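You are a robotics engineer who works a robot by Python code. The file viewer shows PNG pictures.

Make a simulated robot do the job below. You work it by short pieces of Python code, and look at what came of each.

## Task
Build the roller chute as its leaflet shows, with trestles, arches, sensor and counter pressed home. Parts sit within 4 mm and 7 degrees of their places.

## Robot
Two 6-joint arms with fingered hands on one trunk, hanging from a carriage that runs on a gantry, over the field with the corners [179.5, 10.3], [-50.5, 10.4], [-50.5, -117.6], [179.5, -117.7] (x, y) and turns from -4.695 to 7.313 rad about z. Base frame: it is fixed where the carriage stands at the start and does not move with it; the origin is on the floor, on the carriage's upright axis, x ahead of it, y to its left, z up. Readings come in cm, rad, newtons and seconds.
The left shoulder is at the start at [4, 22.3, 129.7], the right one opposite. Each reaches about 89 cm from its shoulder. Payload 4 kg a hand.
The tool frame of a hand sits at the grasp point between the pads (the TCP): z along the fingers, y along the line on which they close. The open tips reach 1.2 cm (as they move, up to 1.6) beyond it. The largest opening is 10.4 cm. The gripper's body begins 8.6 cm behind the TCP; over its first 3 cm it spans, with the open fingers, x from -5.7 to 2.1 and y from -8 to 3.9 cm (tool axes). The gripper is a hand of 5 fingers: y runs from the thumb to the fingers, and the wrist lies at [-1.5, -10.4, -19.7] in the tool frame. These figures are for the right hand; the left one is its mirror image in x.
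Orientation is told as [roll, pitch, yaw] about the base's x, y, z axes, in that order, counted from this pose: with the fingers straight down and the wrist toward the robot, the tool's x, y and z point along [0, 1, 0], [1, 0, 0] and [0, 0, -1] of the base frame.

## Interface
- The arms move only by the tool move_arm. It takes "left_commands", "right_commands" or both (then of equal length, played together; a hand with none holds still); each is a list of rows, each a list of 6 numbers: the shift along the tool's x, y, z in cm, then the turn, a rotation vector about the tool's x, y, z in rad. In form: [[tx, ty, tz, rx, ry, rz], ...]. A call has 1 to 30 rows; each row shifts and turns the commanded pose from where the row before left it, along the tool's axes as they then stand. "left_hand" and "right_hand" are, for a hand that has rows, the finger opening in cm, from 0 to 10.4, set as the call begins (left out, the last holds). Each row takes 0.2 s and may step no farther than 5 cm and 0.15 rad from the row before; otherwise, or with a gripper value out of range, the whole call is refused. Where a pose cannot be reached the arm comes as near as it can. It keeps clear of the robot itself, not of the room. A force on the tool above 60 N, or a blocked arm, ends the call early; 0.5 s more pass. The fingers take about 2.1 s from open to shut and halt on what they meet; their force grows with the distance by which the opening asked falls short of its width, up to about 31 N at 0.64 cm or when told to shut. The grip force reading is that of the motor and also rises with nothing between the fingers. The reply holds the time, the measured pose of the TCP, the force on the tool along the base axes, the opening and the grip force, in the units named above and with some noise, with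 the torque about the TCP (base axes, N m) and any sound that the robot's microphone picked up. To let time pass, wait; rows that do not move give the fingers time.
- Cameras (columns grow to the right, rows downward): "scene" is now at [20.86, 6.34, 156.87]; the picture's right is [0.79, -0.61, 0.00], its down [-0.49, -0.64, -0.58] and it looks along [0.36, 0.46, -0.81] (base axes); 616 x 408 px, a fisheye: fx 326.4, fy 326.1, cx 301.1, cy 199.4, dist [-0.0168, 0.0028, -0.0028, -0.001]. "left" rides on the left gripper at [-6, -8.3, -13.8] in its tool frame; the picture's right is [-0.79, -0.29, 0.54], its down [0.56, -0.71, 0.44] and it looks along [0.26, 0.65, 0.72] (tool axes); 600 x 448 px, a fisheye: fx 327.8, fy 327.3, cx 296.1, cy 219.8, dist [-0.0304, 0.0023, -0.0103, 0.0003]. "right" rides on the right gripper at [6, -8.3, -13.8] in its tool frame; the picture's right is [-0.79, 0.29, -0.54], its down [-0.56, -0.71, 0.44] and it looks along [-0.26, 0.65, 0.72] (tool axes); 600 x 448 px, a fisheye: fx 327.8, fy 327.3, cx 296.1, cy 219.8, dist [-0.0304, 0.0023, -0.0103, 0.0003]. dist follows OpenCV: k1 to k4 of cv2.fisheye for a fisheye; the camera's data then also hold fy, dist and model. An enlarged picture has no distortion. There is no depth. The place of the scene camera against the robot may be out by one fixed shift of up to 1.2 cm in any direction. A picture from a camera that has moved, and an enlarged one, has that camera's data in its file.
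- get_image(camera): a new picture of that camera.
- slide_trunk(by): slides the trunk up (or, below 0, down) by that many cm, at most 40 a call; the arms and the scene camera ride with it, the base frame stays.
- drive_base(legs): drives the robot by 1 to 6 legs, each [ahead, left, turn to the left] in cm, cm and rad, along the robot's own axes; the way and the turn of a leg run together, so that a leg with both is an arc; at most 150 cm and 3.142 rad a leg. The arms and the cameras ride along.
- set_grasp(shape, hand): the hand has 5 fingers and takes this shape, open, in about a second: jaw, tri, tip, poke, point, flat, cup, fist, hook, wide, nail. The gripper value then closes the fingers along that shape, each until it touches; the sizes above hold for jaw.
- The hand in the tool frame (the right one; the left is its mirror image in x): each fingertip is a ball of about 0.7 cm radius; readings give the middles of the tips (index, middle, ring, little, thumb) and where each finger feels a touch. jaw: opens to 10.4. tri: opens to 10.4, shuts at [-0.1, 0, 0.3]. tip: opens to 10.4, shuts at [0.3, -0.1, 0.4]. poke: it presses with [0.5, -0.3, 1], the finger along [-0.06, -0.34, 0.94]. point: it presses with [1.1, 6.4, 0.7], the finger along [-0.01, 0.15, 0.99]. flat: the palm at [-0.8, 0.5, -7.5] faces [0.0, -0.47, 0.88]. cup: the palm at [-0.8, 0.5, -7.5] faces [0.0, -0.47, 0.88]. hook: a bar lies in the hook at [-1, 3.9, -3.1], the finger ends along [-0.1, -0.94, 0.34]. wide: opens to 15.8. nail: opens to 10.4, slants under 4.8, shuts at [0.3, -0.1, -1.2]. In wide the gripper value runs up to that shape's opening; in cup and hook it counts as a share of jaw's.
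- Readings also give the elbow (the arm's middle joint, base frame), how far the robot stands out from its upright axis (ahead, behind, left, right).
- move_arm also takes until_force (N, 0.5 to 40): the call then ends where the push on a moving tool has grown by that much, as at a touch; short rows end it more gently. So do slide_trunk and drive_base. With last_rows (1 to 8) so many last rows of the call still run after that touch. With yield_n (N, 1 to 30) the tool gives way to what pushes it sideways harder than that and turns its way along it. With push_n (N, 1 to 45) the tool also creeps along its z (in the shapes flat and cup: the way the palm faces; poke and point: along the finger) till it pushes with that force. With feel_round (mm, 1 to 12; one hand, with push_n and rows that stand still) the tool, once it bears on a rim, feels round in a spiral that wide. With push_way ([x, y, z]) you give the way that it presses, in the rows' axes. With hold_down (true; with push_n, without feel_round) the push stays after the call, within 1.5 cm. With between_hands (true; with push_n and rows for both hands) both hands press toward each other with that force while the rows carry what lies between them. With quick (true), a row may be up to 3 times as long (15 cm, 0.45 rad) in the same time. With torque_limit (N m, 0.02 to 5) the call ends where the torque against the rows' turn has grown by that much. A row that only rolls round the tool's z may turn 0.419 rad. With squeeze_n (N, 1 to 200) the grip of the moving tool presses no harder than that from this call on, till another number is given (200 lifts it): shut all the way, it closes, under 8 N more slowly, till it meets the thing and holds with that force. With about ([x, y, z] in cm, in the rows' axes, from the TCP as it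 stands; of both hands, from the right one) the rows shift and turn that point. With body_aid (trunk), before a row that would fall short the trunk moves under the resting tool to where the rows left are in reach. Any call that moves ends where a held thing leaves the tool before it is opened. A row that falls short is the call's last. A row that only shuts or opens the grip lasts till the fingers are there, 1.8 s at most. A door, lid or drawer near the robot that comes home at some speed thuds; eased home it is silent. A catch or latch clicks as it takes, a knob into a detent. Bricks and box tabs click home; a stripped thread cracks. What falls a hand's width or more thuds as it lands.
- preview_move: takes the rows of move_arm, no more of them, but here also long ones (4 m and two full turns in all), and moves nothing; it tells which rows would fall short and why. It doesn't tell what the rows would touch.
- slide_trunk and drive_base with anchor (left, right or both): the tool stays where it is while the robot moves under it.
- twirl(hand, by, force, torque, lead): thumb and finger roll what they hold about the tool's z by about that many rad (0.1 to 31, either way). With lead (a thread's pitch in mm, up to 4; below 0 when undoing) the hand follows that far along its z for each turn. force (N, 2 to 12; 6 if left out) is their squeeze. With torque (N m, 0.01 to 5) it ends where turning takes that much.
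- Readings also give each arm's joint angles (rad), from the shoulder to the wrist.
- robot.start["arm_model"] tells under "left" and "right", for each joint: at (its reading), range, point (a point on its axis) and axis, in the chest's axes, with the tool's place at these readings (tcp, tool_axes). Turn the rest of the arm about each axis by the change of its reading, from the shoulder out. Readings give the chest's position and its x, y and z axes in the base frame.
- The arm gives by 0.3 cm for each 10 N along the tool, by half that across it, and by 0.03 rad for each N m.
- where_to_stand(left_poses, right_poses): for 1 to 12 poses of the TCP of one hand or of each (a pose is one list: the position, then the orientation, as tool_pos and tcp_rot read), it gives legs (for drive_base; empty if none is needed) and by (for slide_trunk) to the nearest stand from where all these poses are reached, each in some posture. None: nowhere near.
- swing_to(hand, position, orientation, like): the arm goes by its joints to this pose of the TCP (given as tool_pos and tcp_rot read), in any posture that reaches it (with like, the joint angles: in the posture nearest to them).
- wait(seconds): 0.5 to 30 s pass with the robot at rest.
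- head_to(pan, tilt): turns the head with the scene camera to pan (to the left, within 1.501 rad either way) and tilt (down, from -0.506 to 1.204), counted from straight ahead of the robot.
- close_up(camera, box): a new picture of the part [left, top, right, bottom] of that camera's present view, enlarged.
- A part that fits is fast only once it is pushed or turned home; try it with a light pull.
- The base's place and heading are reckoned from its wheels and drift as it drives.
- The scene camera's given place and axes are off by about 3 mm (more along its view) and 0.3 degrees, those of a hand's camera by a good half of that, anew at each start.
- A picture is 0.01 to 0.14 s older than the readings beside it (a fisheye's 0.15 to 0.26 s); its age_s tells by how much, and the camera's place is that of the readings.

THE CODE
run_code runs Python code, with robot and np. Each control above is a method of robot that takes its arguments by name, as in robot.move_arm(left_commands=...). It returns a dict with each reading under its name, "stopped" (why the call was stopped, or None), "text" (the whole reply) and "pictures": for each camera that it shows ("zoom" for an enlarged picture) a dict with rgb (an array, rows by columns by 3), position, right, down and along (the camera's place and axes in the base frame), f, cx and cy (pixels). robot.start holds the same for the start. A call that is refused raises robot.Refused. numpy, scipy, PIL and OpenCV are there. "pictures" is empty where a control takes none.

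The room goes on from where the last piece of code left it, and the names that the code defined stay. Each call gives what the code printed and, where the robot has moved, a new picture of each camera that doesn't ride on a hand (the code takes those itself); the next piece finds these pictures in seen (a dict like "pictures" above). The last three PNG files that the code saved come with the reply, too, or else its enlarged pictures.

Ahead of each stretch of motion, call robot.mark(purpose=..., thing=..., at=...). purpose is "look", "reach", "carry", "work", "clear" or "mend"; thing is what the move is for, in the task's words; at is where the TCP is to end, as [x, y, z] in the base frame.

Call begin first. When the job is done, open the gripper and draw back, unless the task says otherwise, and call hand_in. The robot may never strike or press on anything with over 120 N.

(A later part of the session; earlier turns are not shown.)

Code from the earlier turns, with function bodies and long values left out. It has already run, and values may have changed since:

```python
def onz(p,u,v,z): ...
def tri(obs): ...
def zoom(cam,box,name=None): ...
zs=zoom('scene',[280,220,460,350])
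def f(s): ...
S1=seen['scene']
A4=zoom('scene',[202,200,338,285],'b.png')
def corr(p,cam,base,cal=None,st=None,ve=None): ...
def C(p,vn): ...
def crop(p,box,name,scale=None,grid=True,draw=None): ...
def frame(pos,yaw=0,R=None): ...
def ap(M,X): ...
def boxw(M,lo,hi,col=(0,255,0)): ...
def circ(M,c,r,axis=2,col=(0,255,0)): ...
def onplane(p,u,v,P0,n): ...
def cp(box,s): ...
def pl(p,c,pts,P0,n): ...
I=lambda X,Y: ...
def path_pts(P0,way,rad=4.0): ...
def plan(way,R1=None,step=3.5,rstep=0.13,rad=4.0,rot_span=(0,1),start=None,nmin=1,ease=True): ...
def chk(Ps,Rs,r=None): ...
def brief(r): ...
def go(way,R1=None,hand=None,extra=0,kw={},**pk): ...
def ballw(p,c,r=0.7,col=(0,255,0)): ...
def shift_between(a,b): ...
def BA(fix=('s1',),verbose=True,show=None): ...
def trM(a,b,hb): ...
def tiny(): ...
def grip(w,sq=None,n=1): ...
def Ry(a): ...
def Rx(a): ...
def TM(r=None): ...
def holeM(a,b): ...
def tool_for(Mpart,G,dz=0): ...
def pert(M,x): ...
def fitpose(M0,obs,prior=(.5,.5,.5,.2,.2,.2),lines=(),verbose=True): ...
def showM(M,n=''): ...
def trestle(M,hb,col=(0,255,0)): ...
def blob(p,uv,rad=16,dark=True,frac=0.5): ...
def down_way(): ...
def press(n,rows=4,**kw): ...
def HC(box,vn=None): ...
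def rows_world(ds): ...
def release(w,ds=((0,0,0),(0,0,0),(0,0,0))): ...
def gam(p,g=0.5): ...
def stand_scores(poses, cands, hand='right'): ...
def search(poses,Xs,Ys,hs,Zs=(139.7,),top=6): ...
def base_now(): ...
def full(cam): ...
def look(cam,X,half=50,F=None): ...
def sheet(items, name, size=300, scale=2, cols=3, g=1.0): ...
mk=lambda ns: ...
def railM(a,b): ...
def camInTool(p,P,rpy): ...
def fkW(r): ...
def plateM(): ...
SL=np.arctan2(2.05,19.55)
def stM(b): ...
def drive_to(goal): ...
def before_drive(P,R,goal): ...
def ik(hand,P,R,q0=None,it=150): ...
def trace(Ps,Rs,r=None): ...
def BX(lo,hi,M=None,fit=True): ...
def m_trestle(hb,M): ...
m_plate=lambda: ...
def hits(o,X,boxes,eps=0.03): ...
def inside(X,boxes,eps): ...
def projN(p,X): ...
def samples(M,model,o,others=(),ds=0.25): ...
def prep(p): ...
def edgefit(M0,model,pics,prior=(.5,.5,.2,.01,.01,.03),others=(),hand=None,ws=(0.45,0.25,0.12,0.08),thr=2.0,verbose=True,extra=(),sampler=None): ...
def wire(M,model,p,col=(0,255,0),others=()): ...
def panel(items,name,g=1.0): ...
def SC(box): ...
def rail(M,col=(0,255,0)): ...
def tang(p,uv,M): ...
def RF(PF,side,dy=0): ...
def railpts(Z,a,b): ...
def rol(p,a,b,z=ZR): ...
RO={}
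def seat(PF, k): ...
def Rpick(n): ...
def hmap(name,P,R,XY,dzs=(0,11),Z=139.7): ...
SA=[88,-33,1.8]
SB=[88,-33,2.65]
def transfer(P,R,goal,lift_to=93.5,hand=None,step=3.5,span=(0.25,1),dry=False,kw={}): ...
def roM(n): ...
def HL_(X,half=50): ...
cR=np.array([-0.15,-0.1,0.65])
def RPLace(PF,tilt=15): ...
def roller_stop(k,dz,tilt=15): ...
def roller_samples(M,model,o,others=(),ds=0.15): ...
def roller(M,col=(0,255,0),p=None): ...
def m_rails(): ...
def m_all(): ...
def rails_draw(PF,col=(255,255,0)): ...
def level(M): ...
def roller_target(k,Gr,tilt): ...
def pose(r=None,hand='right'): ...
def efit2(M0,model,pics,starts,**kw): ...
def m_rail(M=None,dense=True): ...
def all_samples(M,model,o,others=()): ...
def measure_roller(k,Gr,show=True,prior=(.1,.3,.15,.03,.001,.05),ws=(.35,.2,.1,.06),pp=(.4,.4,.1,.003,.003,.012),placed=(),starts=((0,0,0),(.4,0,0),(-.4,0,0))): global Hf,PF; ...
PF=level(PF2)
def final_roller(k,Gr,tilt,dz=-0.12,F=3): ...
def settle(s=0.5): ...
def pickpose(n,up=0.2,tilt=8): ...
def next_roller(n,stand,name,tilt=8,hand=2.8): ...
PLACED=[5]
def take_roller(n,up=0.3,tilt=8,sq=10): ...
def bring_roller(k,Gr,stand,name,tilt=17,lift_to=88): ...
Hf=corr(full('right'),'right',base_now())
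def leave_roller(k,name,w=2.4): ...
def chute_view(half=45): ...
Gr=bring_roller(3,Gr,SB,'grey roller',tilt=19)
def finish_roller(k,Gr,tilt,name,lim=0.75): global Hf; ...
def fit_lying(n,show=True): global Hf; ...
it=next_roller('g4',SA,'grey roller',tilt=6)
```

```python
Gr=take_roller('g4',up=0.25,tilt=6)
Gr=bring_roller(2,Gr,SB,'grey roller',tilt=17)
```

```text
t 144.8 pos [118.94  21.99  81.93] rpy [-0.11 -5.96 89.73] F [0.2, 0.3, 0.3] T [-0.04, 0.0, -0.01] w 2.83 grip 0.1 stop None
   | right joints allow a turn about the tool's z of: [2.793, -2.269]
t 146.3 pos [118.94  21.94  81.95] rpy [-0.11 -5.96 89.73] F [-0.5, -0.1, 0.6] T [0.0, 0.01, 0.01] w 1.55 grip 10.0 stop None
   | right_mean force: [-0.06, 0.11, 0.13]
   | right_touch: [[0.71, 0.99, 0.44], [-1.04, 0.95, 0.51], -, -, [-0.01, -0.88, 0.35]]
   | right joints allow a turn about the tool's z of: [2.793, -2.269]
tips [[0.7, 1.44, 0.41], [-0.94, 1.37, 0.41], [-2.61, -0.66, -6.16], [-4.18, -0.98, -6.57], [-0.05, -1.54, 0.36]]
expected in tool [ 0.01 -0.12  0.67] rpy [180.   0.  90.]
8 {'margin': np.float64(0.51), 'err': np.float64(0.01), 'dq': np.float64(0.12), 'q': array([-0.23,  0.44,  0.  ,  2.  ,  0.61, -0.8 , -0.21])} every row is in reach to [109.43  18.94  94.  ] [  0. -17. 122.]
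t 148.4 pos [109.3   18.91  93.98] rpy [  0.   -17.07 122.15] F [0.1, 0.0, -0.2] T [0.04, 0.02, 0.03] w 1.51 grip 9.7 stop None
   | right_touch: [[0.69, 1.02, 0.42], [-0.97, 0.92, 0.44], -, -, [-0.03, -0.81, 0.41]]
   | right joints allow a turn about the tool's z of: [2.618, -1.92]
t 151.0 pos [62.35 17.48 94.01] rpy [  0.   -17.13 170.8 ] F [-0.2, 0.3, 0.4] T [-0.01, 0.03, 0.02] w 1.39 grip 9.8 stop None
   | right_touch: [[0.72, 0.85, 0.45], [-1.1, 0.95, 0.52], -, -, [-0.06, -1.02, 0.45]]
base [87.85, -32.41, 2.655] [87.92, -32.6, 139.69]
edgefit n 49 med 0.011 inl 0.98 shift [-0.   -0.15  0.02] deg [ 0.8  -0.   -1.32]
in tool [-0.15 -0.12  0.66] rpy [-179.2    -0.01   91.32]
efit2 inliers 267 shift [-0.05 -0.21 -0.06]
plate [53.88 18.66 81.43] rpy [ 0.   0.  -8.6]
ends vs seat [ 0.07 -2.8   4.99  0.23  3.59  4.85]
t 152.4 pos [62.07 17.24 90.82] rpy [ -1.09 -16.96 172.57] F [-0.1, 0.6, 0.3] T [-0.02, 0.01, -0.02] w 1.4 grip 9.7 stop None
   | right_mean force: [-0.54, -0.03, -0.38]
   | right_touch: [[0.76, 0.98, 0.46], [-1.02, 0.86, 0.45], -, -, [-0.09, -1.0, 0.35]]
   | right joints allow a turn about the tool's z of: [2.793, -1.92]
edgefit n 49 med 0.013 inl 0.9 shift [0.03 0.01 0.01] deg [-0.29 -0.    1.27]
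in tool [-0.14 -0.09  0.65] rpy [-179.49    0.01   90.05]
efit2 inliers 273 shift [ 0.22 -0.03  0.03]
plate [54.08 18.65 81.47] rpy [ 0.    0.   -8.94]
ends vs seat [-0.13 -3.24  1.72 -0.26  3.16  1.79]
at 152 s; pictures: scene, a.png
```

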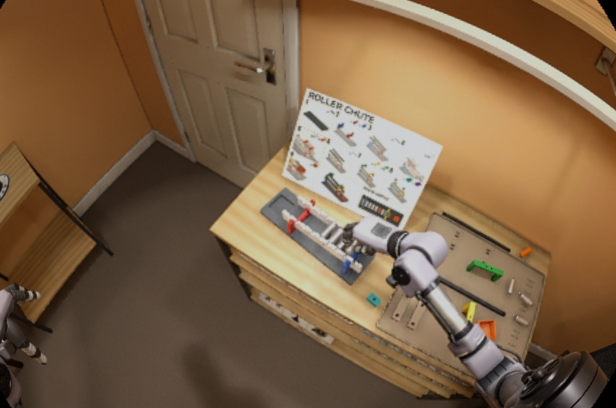

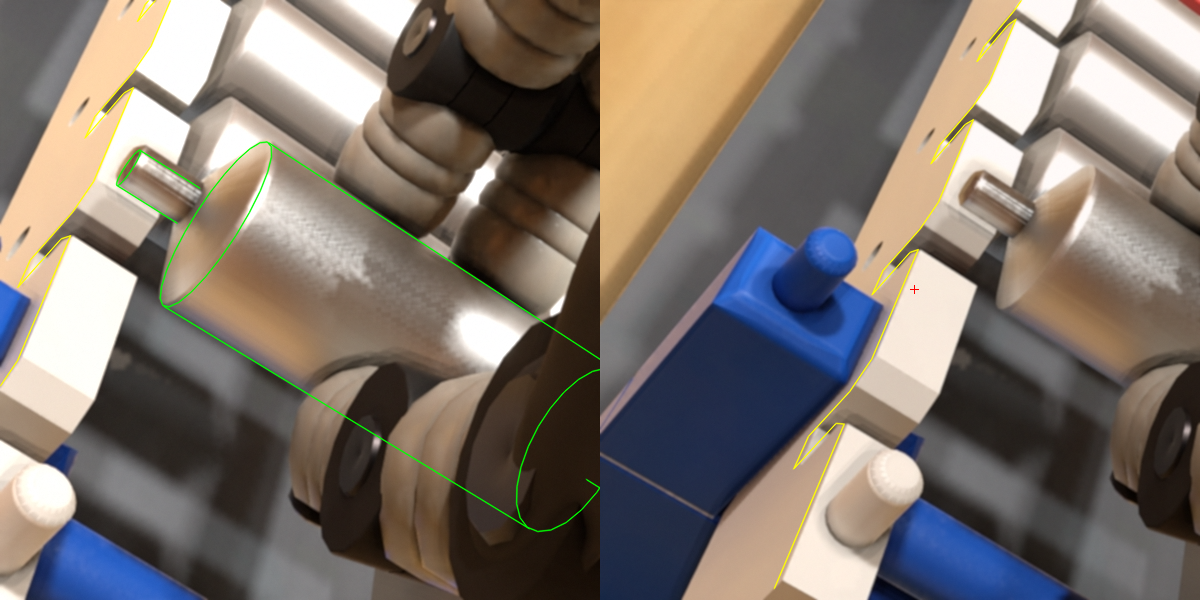

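```python
def nrm(): return PF[:3,:3]@np.array([-np.sin(SL),0,np.cos(SL)])
def final_roller(k,Gr,tilt,dz=0.0,F=3):
    P,R=roller_target(k,Gr,tilt);P0,_=pose()
    r=go([P+nrm()*min(1.25,P0[2]-P[2]-0.1),P+nrm()*dz],R,step=0.4,rot_span=(0,0.25),rad=0.1,ease=False,extra=1,kw=dict(until_force=F))
    rel=np.linalg.inv(seat(PF,k))@TM()@Gr;print('ends vs seat',ap(rel,[(0,3.2,0),(0,-3.2,0)]).ravel());return r
finish_roller(2,Gr,17,'grey roller')
it=next_roller('g5',SA,'grey roller',tilt=6)
panel([it,chute_view(35)],'a.png')
```

```text
t 153.9 pos [62.36 17.13 89.81] rpy [ -0.46 -17.07 171.49] F [-1.4, 1.2, 0.4] T [0.02, 0.02, 0.02] w 1.42 grip 10.0 stop stopped in row 5 (right hand): the force on the tool changed by as much as was asked; the commanded pose now lies on the row's line, as far along as the tool got
   | right_touch: [[0.74, 0.95, 0.5], [-0.97, 1.03, 0.51], -, -, [-0.18, -0.95, 0.39]]
   | right joints allow a turn about the tool's z of: [2.967, -2.094]
   | stopped in row 5 (right hand): the force on the tool changed by as much as was asked; the commanded pose now lies on the row's line, as far along as the tool got
ends vs seat [-0.08 -3.12  0.9  -0.14  3.28  0.88]
Traceback (most recent call last):
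  File "code89", line 6, in <module>
    finish_roller(2,Gr,17,'grey roller')
    ~~~~~~~~~~~~~^^^^^^^^^^^^^^^^^^^^^^^
  File "code87", line 7, in finish_roller
    assert hgt<lim,hgt
           ^^^^^^^
AssertionError: 0.8902484267556261
at 154 s; pictures: scene, b.png
```

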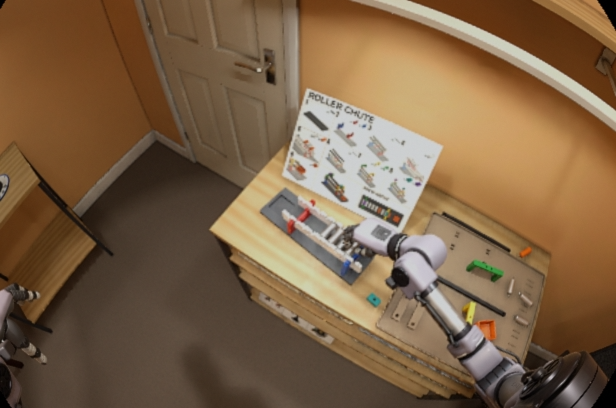

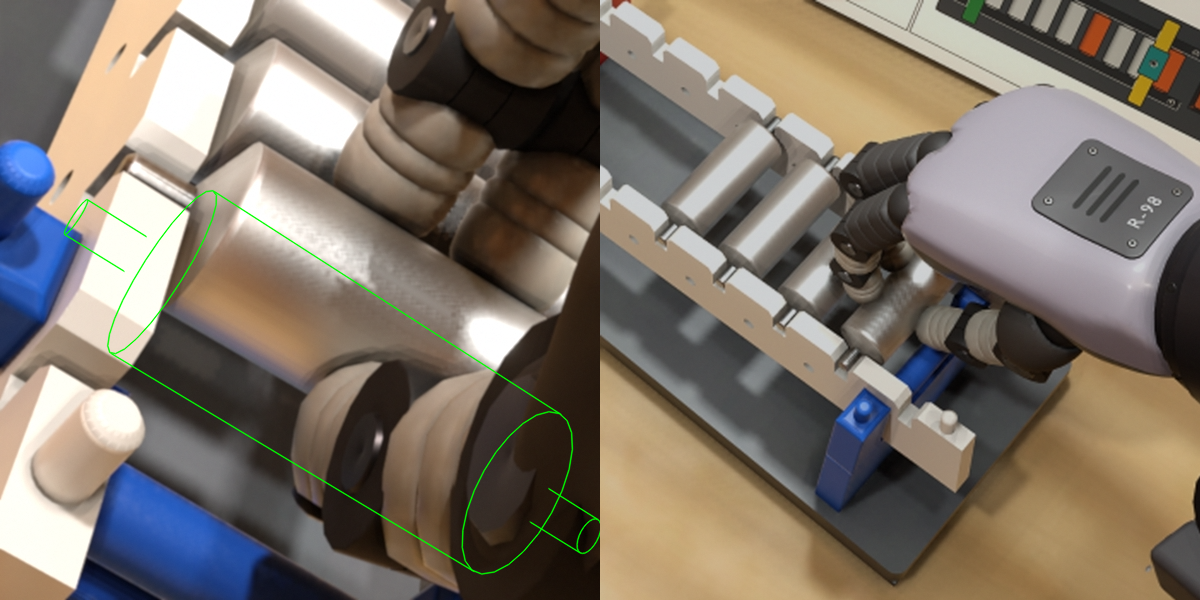

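```python
Gr=measure_roller(2,Gr,prior=(.06,.1,.06,.02,.001,.03),ws=(.12,.1,.06),placed=PLACED,pp=(.25,.25,.08,.003,.003,.008),starts=((0,0,0),(.2,0,0),(-.2,0,0)))
```

```text
edgefit n 40 med 0.013 inl 0.92 shift [ 0.02 -0.02  0.02] deg [-0.46 -0.    2.17]
in tool [-0.15 -0.07  0.63] rpy [-179.95    0.02   87.88]
efit2 inliers 254 shift [-0.12 -0.01  0.13]
plate [53.96 18.72 81.62] rpy [ 0.    0.   -8.77]
ends vs seat [ 0.13 -3.18  0.72 -0.12  3.22  0.82]
at 154 s; pictures: a.png
```

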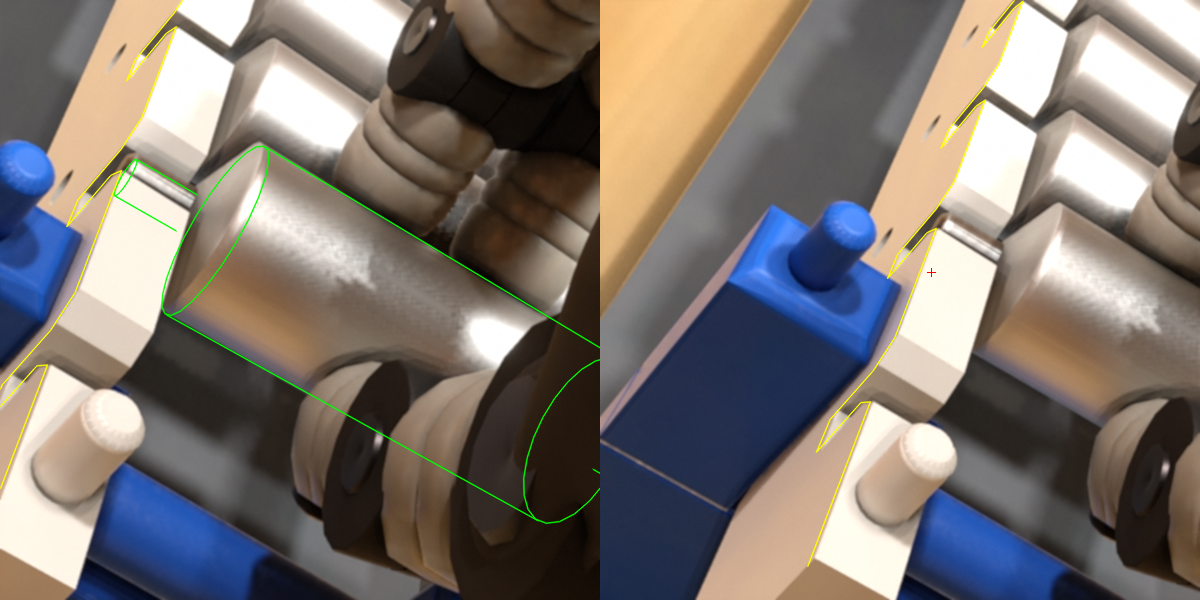

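```python
P0,R_=pose()
r=go([P0-PF[:3,0]*0.1-nrm()*0.15,P0-PF[:3,0]*0.1-nrm()*0.65],None,step=0.25,rad=0.05,ease=False,extra=1,kw=dict(until_force=4))
hgt=(np.linalg.inv(seat(PF,2))@TM()@Gr)[:3,3];print(hgt);assert hgt[2]<0.6
leave_roller(2,'grey roller')
it=next_roller('g5',SA,'grey roller',tilt=6)
panel([it,chute_view(35)],'a.png')
```

```text
t 154.9 pos [62.27 17.2  89.15] rpy [ -0.29 -17.13 171.54] F [-0.7, 0.5, 0.9] T [0.03, 0.02, 0.0] w 1.41 grip 9.6 stop None
   | right_touch: [[0.68, 1.04, 0.51], [-1.04, 0.95, 0.53], -, -, [-0.12, -0.91, 0.36]]
   | right joints allow a turn about the tool's z of: [2.967, -2.094]
[ 0.09 -0.1   0.04]
t 157.1 pos [62.1  17.23 89.57] rpy [ -0.34 -16.96 171.43] F [0.9, 0.1, -0.1] T [0.0, 0.02, 0.04] w 2.41 grip 0.0 stop None
   | right joints allow a turn about the tool's z of: [2.967, -2.094]
8 {'margin': np.float64(0.56), 'err': np.float64(0.01), 'dq': np.float64(0.14), 'q': array([ 0.03,  0.43,  0.  ,  1.71,  0.21, -1.01,  0.33])} every row is in reach to [63.07 30.12 93.6 ] [  0.    -6.   138.99]
t 159.2 pos [63.28 30.03 93.69] rpy [  0.    -6.13 138.77] F [0.3, 0.3, -0.9] T [-0.03, 0.02, -0.03] w 2.75 grip 0.1 stop None
   | right joints allow a turn about the tool's z of: [2.967, -2.967]
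t 161.9 pos [119.11  26.71  93.69] rpy [ 0.06 -6.25 89.9 ] F [-1.0, -0.2, 0.5] T [-0.01, -0.01, 0.0] w 2.75 grip 0.2 stop None
base [88.1, -33.23, 1.798] [88.08, -33.3, 139.67]
edgefit n 105 med 0.01 inl 0.92 shift [ 0.06 -0.06 -0.  ] deg [-0.01  0.    0.02]
g5 (array([119.01,  26.66,  81.35]), np.float64(0.018471038096279813), 7)
at 162 s; pictures: scene, a.png
```

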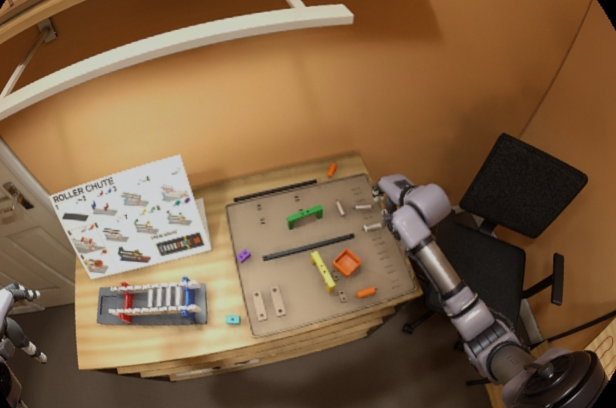

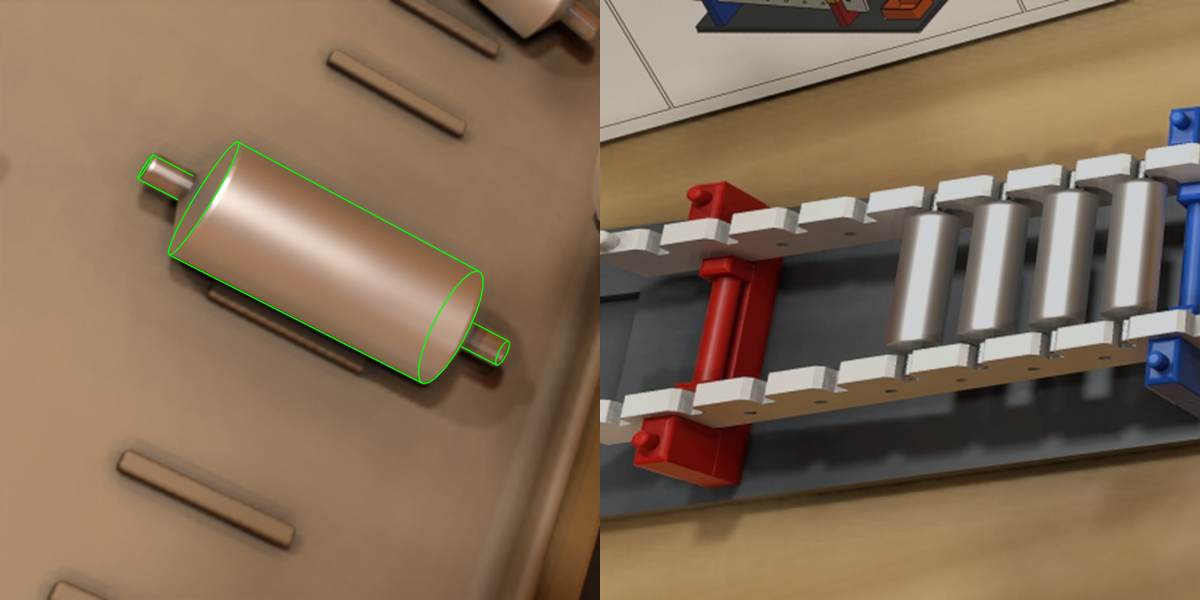

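```python
def bring_roller(k,Gr,stand,name,tilt=17,lift_to=88):
    P,R=roller_target(k,Gr,tilt)
    robot.mark(purpose='carry',thing=name,at=[float(x) for x in P])
    transfer([P[0],P[1],max(P[2]+5,94)],R,stand,lift_to=lift_to,step=3.0);settle()
    Gr=measure_roller(k,Gr,show=False,placed=PLACED,starts=((0,0,0),(.4,0,0),(-.4,0,0),(0,.35,0),(0,-.35,0)),prior=(.1,.3,.15,.02,.001,.03))
    P,R=roller_target(k,Gr,tilt)
    r=go([P+nrm()*3.5,P+nrm()*1.7],R,step=1.8,rot_span=(0,0.6),rad=1.5,extra=1);settle()
    return measure_roller(k,Gr,prior=(.06,.1,.06,.01,.001,.015),ws=(.2,.1,.06),placed=PLACED,pp=(.25,.25,.08,.003,.003,.008),starts=((0,0,0),(.25,0,0),(-.25,0,0)))
Gr=take_roller('g5',up=0.25,tilt=6)
Gr=bring_roller(1,Gr,[88,-33,2.55],'grey roller',tilt=17)
```

```text
t 164.1 pos [118.95  26.65  82.  ] rpy [ 0.11 -6.13 89.9 ] F [-0.7, 0.2, -0.2] T [0.02, 0.0, -0.04] w 2.77 grip 0.1 stop None
   | right joints allow a turn about the tool's z of: [2.094, -1.571]
t 165.6 pos [118.92  26.67  82.05] rpy [ 0.11 -6.13 89.9 ] F [0.5, 0.2, -0.5] T [0.03, -0.01, 0.03] w 1.59 grip 9.4 stop None
   | right_mean force: [-0.17, 0.31, -0.02]
   | right_touch: [[0.7, 1.05, 0.46], [-1.03, 1.0, 0.49], -, -, [-0.05, -0.95, 0.31]]
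   | right joints allow a turn about the tool's z of: [2.094, -1.571]
tips [[0.71, 1.51, 0.42], [-0.95, 1.49, 0.44], [-2.62, -0.69, -6.04], [-4.21, -0.95, -6.53], [0.01, -1.43, 0.31]]
expected in tool [-0.36 -0.01  0.64] rpy [180.   0.  90.]
9 {'margin': np.float64(0.51), 'err': np.float64(0.01), 'dq': np.float64(0.12), 'q': array([-0.17,  0.35,  0.  ,  2.01,  0.65, -0.91, -0.36])} every row is in reach to [105.22  18.84  94.36] [  0.   -17.   128.03]
t 167.9 pos [105.46  18.94  94.35] rpy [  0.06 -17.02 128.17] F [0.2, 0.1, -0.4] T [0.02, 0.02, 0.03] w 1.6 grip 10.5 stop None
   | right_touch: [[0.68, 1.03, 0.48], [-1.03, 0.96, 0.49], -, -, [-0.02, -1.0, 0.3]]
   | right joints allow a turn about the tool's z of: [1.571, -1.745]
t 170.1 pos [64.81 16.81 94.46] rpy [  0.29 -17.02 171.31] F [-0.2, -0.1, -0.3] T [0.03, -0.03, 0.01] w 1.59 grip 10.0 stop None
   | right_touch: [[0.69, 1.08, 0.55], [-0.98, 0.99, 0.54], -, -, [-0.06, -1.06, 0.3]]
base [88.12, -32.87, 2.549] [88.06, -33.09, 139.7]
edgefit n 48 med 0.01 inl 0.96 shift [-0.02  0.17  0.03] deg [-0.35 -0.    0.63]
in tool [-0.19 -0.03  0.61] rpy [179.65  -0.    89.37]
efit2 inliers 233 shift [ 0.04 -0.14 -0.06]
plate [53.97 18.6  81.57] rpy [ 0.    0.   -8.62]
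ends vs seat [-0.04 -3.18  5.15 -0.11  3.22  5.19]
t 171.7 pos [64.73 16.72 90.96] rpy [  0.17 -17.07 170.91] F [0.0, 0.3, -0.6] T [0.01, 0.02, 0.0] w 1.59 grip 9.7 stop None
   | right_touch: [[0.78, 0.98, 0.55], [-0.97, 0.95, 0.51], -, -, [-0.06, -0.98, 0.3]]
   | right joints allow a turn about the tool's z of: [2.793, -1.92]
edgefit n 48 med 0.011 inl 0.94 shift [-0.04 -0.02 -0.01] deg [0.04 0.   0.06]
in tool [-0.21 -0.08  0.62] rpy [179.69  -0.    89.31]
efit2 inliers 222 shift [-0.12 -0.08 -0.09]
plate [53.84 18.56 81.48] rpy [ 0.    0.   -8.51]
ends vs seat [-0.03 -3.2   1.74 -0.04  3.2   1.75]
at 172 s; pictures: scene, a.png
```

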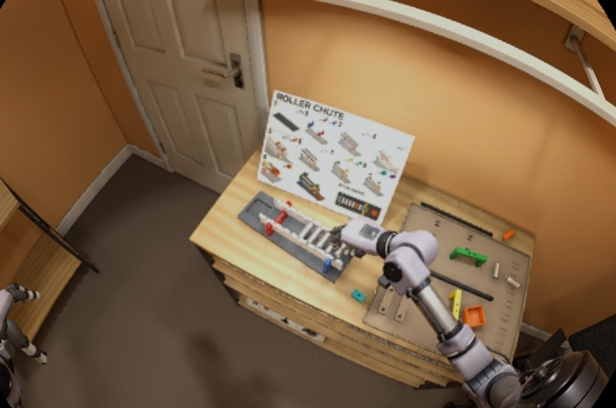

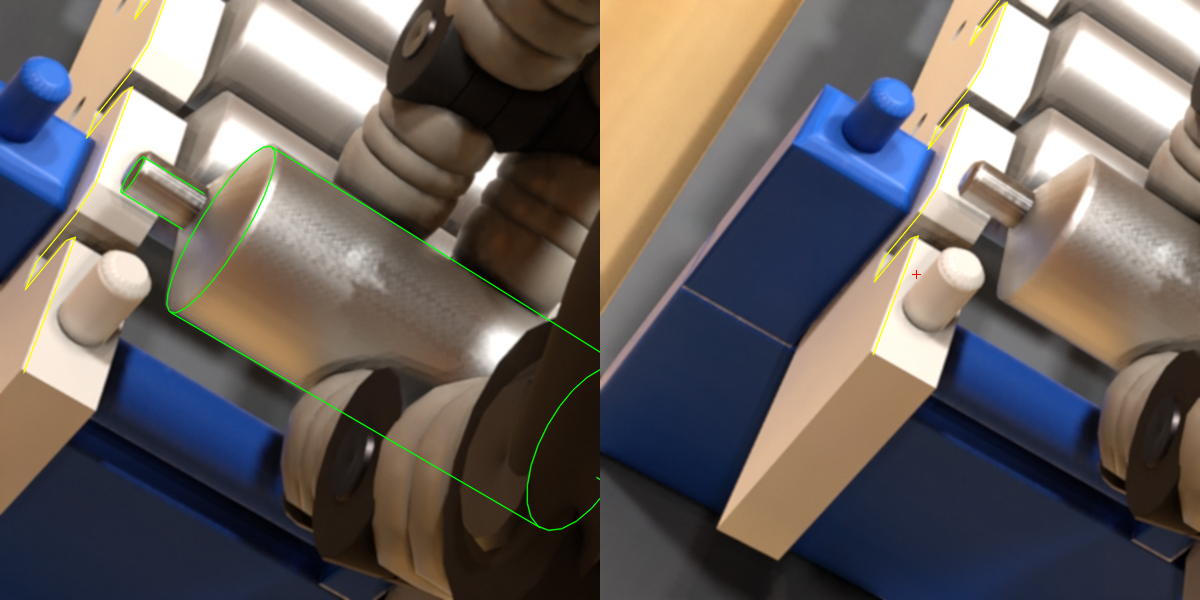

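```python
finish_roller(1,Gr,17,'grey roller')
RO['o1']=(np.array([109.72,8.24,81.35]),0,7)
it=next_roller('o1',[88,-33,1.75],'orange roller',tilt=6)
panel([it,chute_view(40)],'a.png')
```

```text
t 173.5 pos [64.76 16.71 89.33] rpy [  0.69 -16.73 170.8 ] F [-0.4, 0.0, 0.9] T [0.05, -0.01, 0.01] w 1.46 grip 9.9 stop None
   | right_touch: [[0.67, 0.91, 0.44], [-0.96, 0.82, 0.43], -, -, [0.01, -1.14, 0.41]]
   | right joints allow a turn about the tool's z of: [2.967, -1.92]
ends vs seat [-0.06 -3.08  0.05 -0.06  3.32  0.03]
t 175.6 pos [64.79 16.85 89.7 ] rpy [  0.57 -16.79 170.8 ] F [1.3, -0.6, 0.1] T [0.01, 0.05, 0.02] w 2.32 grip 0.0 stop None
   | right_touch: [-, [-1.28, 2.15, 1.22], -, -, -]
   | right joints allow a turn about the tool's z of: [2.967, -1.92]
8 {'margin': np.float64(0.31), 'err': np.float64(0.0), 'dq': np.float64(0.18), 'q': array([-0.39, -0.02,  0.  ,  2.2 , -0.15, -1.08,  0.18])} every row is in reach to [73.59 11.36 93.6 ] [  0.    -6.   135.78]
t 177.6 pos [73.81 11.13 93.6 ] rpy [  0.    -5.96 135.5 ] F [0.7, -0.5, -0.3] T [0.03, 0.02, 0.02] w 2.78 grip 0.0 stop None
   | right joints allow a turn about the tool's z of: [0.349, -2.094]
t 180.1 pos [109.66   7.74  93.42] rpy [ 0.06 -5.96 89.5 ] F [0.5, -0.1, 1.2] T [0.0, 0.01, -0.01] w 2.78 grip 0.0 stop None
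base [87.95, -33.02, 1.746] [87.82, -33.08, 139.71]
edgefit n 114 med 0.012 inl 0.92 shift [0.1  0.02 0.  ] deg [-0.01 -0.    0.32]
o1 (array([109.74,   8.14,  81.35]), np.float64(0.32349398963675924), 7)
at 181 s; pictures: scene, b.png, a.png
```

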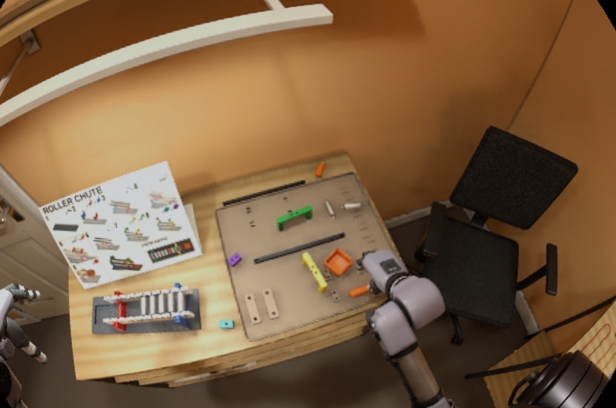

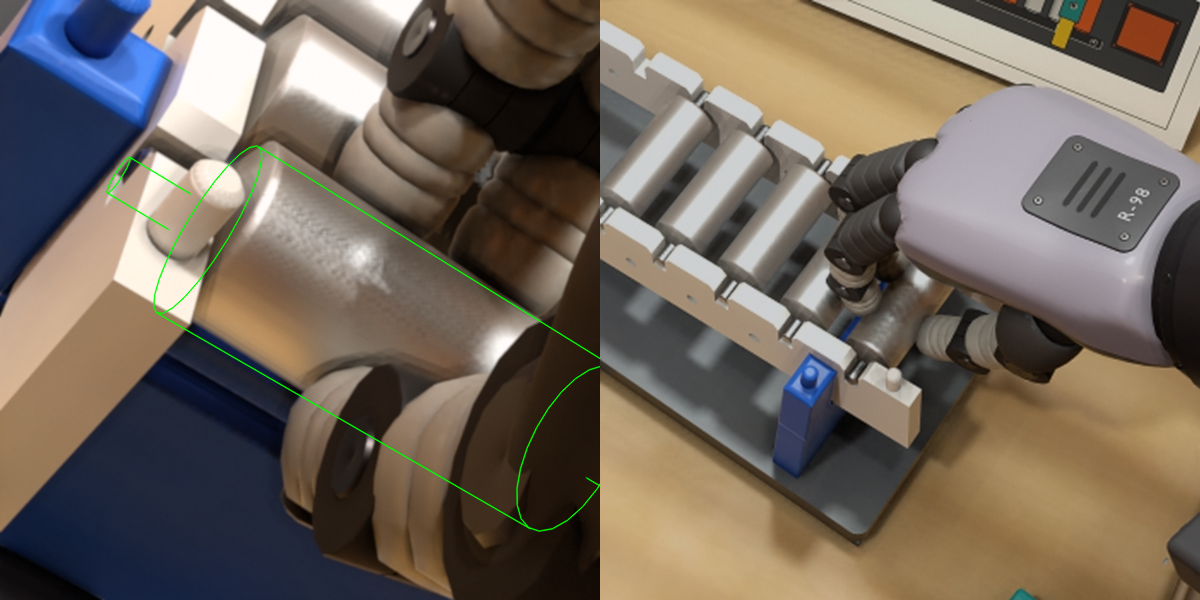

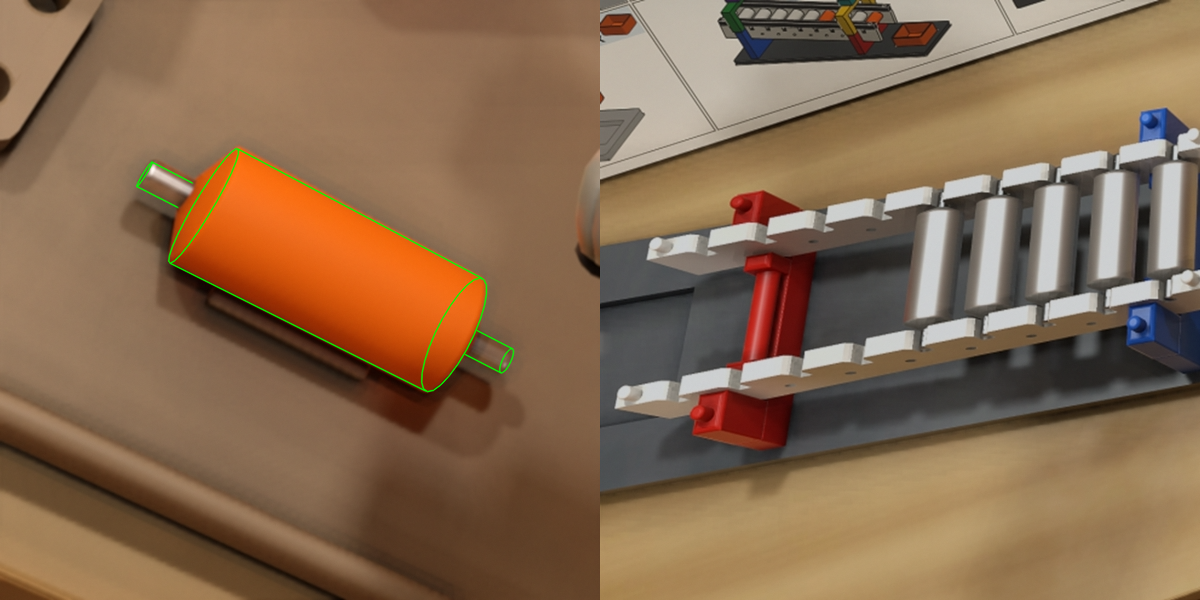

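```python
Gr=take_roller('o1',up=0.22,tilt=6)
Gr=bring_roller(9,Gr,[88,-33,2.75],'orange roller',tilt=10,lift_to=90)
```

```text
t 182.5 pos [109.66   8.25  81.95] rpy [ 0.06 -5.96 90.07] F [-0.6, 0.6, -0.3] T [0.0, 0.01, 0.0] w 2.78 grip 0.1 stop None
   | right joints allow a turn about the tool's z of: [0.698, -2.618]
t 184.0 pos [109.68   8.25  81.97] rpy [ 0.06 -5.96 90.07] F [0.0, 0.4, -0.1] T [-0.02, 0.02, 0.02] w 1.41 grip 9.9 stop None
   | right_mean force: [-0.07, 0.09, 0.22]
   | right_touch: [[0.69, 1.06, 0.46], [-0.94, 0.98, 0.49], -, -, [0.0, -1.06, 0.41]]
   | right joints allow a turn about the tool's z of: [0.698, -2.618]
tips [[0.77, 1.53, 0.42], [-1.01, 1.41, 0.39], [-2.62, -0.72, -6.07], [-4.18, -0.98, -6.64], [-0.03, -1.51, 0.32]]
expected in tool [-0.04 -0.07  0.62] rpy [180.   0.  90.]
13 {'margin': np.float64(0.39), 'err': np.float64(0.0), 'dq': np.float64(0.1), 'q': array([ 0.35,  0.21,  0.  ,  1.44,  0.43, -1.  , -0.31])} every row is in reach to [108.47  33.83  94.  ] [  0.   -10.   113.96]
t 187.1 pos [108.37  33.97  93.85] rpy [  0.06 -10.03 114.02] F [0.0, -0.2, 0.0] T [0.0, 0.0, -0.01] w 1.4 grip 10.0 stop None
   | right_touch: [[0.69, 0.99, 0.51], [-1.07, 0.94, 0.52], -, -, [0.04, -1.02, 0.41]]
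   | right joints allow a turn about the tool's z of: [2.443, -1.396]
t 189.9 pos [42.46 20.34 94.01] rpy [ -0.11  -9.97 171.14] F [-0.4, 0.6, 1.2] T [0.01, -0.05, -0.07] w 1.4 grip 10.4 stop None
   | right_touch: [[0.69, 0.96, 0.5], [-1.03, 1.02, 0.51], -, -, [-0.03, -0.99, 0.43]]
base [87.71, -33.32, 2.745] [87.82, -33.09, 139.71]
edgefit n 48 med 0.011 inl 0.9 shift [ 0.   -0.13  0.01] deg [ 0.17 -0.    0.74]
in tool [-0.17 -0.07  0.61] rpy [-179.83    0.     89.26]
efit2 inliers 229 shift [-0.06 -0.08 -0.07]
plate [53.78 18.56 81.43] rpy [ 0.    0.   -8.73]
ends vs seat [-0.17 -2.97  7.1  -0.25  3.43  7.1 ]
t 191.8 pos [42.51 20.19 88.44] rpy [ -0.17  -9.91 170.74] F [0.5, 0.2, -1.3] T [0.02, 0.03, 0.02] w 1.43 grip 10.4 stop None
   | right_touch: [[0.61, 0.99, 0.5], [-1.04, 1.05, 0.52], -, -, [-0.02, -0.92, 0.43]]
   | right joints allow a turn about the tool's z of: [2.094, -1.047]
edgefit n 49 med 0.019 inl 0.78 shift [-0.01  0.01 -0.  ] deg [-0.09 -0.    0.45]
in tool [-0.16 -0.08  0.61] rpy [-179.93    0.     88.81]
efit2 inliers 163 shift [0.1  0.11 0.13]
plate [53.9  18.7  81.57] rpy [ 0.   0.  -8.8]
ends vs seat [-0.19 -3.26  1.56 -0.27  3.14  1.58]
at 192 s; pictures: scene, a.png
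```

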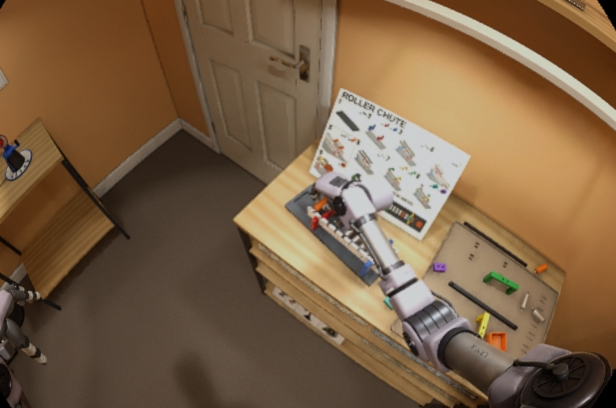

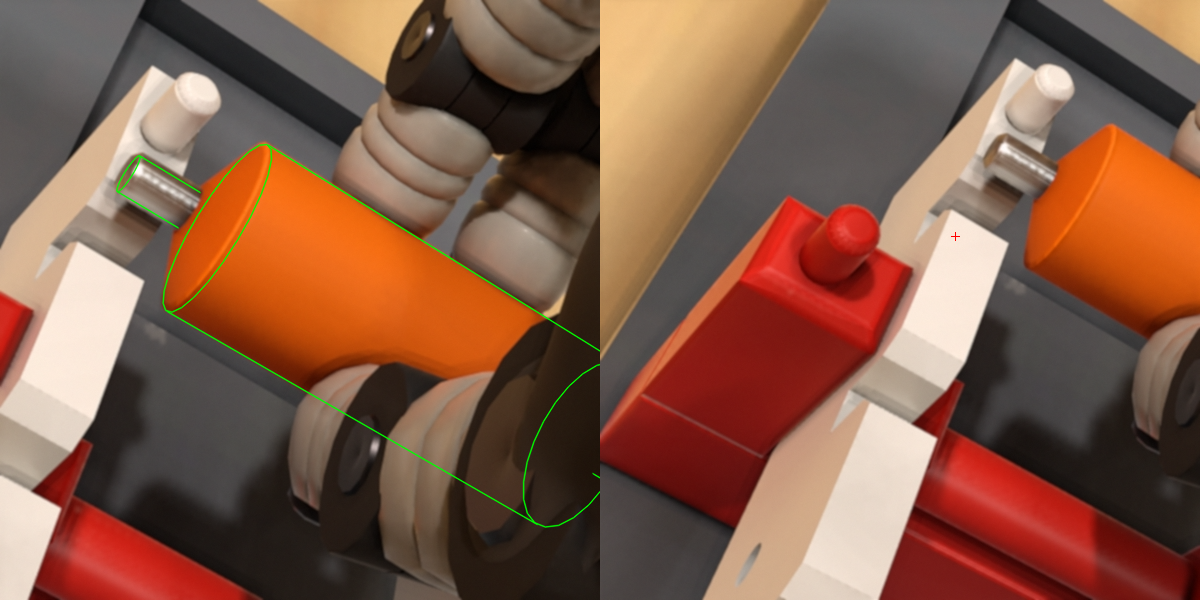

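```python
finish_roller(9,Gr,10,'orange roller')
print(RO['g6'])
it=next_roller('g6',[88,-32,1.88],'grey roller',tilt=4,hand=3.0)
Z7=HL_(RO['g7'][0])
panel([it,(Z7,roller(roM('g7'),p=Z7))],'a.png')
```

```text
t 193.5 pos [42.72 20.15 87.04] rpy [ -0.17  -9.97 169.88] F [-0.2, -0.6, 0.0] T [-0.02, 0.02, 0.02] w 1.43 grip 9.9 stop None
   | right_touch: [[0.72, 0.88, 0.47], [-0.96, 0.96, 0.52], -, -, [-0.14, -0.92, 0.43]]
   | right joints allow a turn about the tool's z of: [2.094, -1.047]
ends vs seat [-0.   -3.26 -0.11  0.01  3.14 -0.08]
t 195.5 pos [42.72 20.14 87.48] rpy [ -0.06  -9.97 169.88] F [0.7, -0.5, 0.2] T [-0.03, -0.02, 0.04] w 2.27 grip 0.0 stop None
   | right joints allow a turn about the tool's z of: [2.094, -1.047]
(array([118.38,  33.66,  81.35]), np.float64(-9.059673541933673), np.float64(7.065570163032229))
9 {'margin': np.float64(0.57), 'err': np.float64(0.0), 'dq': np.float64(0.15), 'q': array([ 0.14,  0.45,  0.  ,  1.55,  0.11, -1.06,  0.53])} every row is in reach to [57.45 32.38 93.6 ] [  0.    -4.   130.39]
t 197.9 pos [57.48 32.47 93.58] rpy [  0.17  -4.01 129.95] F [0.0, 0.5, -0.8] T [-0.01, 0.02, -0.05] w 2.81 grip 0.0 stop None
   | right joints allow a turn about the tool's z of: [2.094, -1.92]
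t 205.7 pos [117.99  34.06  93.74] rpy [ 0.06 -3.84 80.96] F [0.3, 0.1, -0.2] T [-0.01, -0.01, 0.01] w 2.86 grip 0.1 stop None
base [88.22, -32.1, 1.889] [88.21, -31.8, 139.82]
edgefit n 108 med 0.012 inl 0.9 shift [-0.14  0.13 -0.  ] deg [-0.02  0.   -1.55]
g6 (array([118.53,  33.78,  81.35]), np.float64(-10.613810712342996), 7)
at 206 s; pictures: scene, b.png, a.png
```

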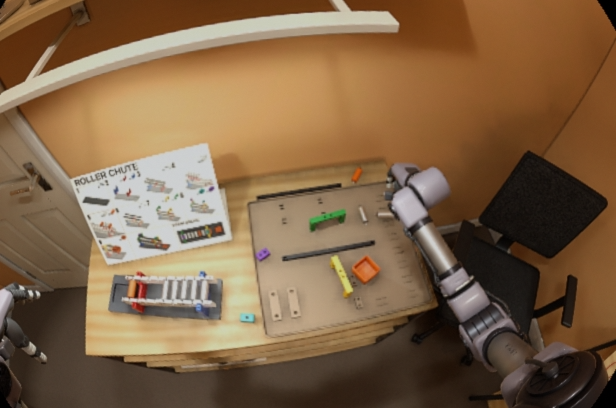

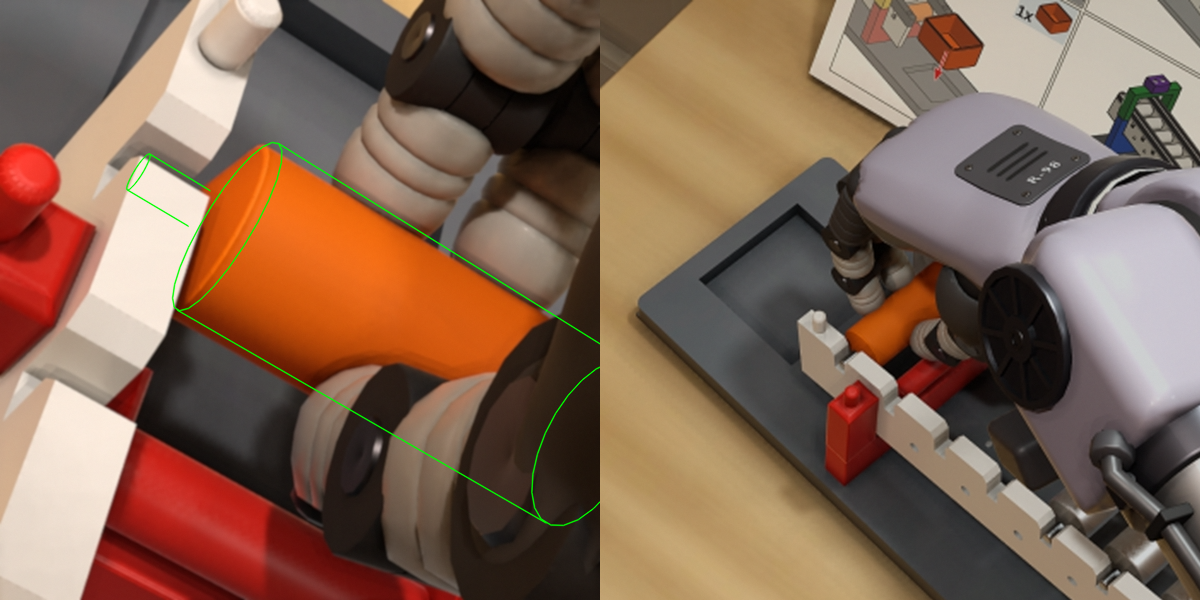

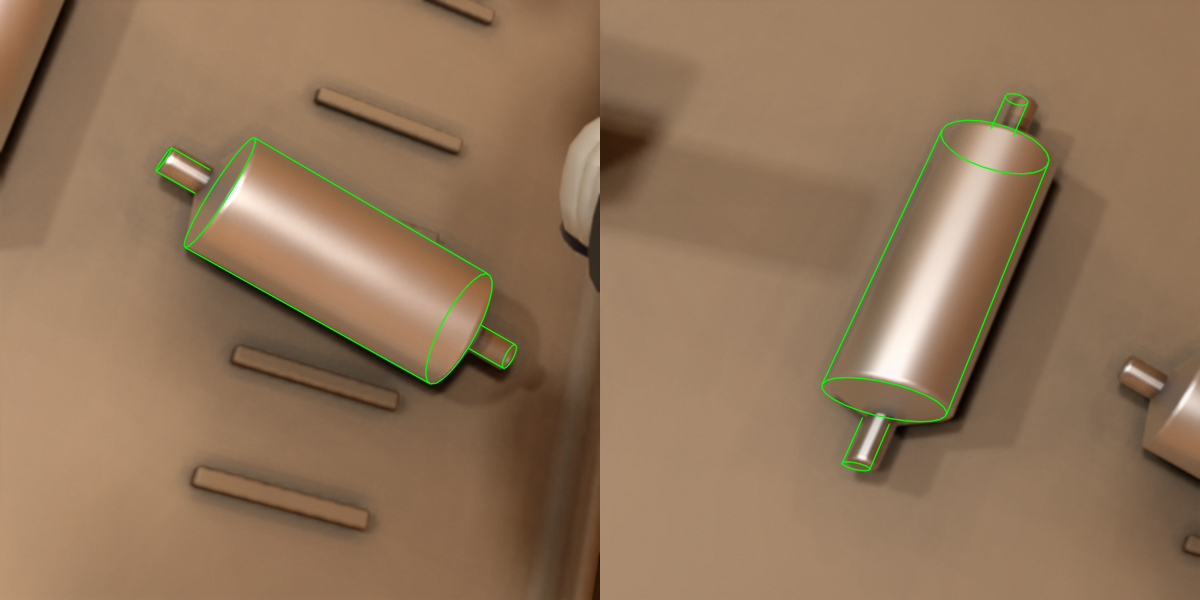

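```python
La=corr(zoom('scene',[60,135,240,275]),'scene',base_now())
S1c=C(S1,'S1');Lb=C(zoom('scene',[60,135,240,275]),'S1') if False else None
for uv in[(208.5,205.5),(345,206.5)]:print('before',onz(S1c,*uv,80.2))
pts=[onz(S1c,208.5,205.5,80.2),onz(S1c,345,206.5,80.2)]
panel([(La,[([p_],(255,0,0)) for p_ in pts])],'a.png')
Sn=corr(seen['scene'],'scene',base_now())
print(tri([(S1c,351,109.5),(Sn,207,143.5)]),tri([(S1c,199.5,111),(Sn,70,178)]))
```

```text
before [28.69 31.55 80.2 ]
before [71.64 32.42 80.2 ]
(array([ 71.22,  47.98, 106.94]), array([0.7, 0.7])) (array([ 28.83,  47.26, 106.33]), array([0.22, 0.22]))
at 206 s; pictures: a.png
```

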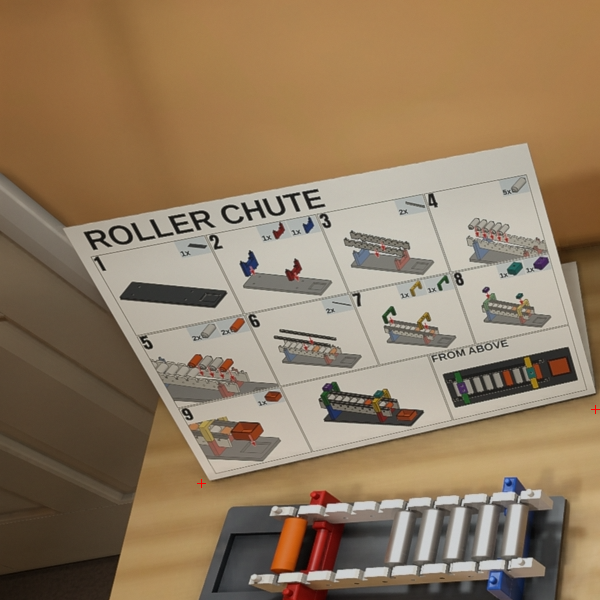

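```python
print('before: left',onz(C(A4,'S1'),48,141,80.2),'edge',onz(C(A4,'S1'),615,143,80.2),'right',onz(C(zs,'S0'),317,42,80.2))
Lb=corr(zoom('scene',[195,205,255,265]),'scene',base_now());Lc=corr(zoom('scene',[80,235,140,295]),'scene',base_now())
print('now',onz(La,210,479,80.2),onz(La,595,393,80.2))
panel([(Lb,[([onz(C(zs,'S0'),317,42,80.2)],(255,0,0))]),(Lc,[([onz(C(A4,'S1'),48,141,80.2)],(255,0,0))]+wire(PF,m_all(),Lc))],'a.png')
```

```text
before: left [29.15 31.33 80.2 ] edge [69.7  32.28 80.2 ] right [71.24 32.17 80.2 ]
now [29.53 31.92 80.2 ] [71.7  34.48 80.2 ]
at 206 s; pictures: a.png
```

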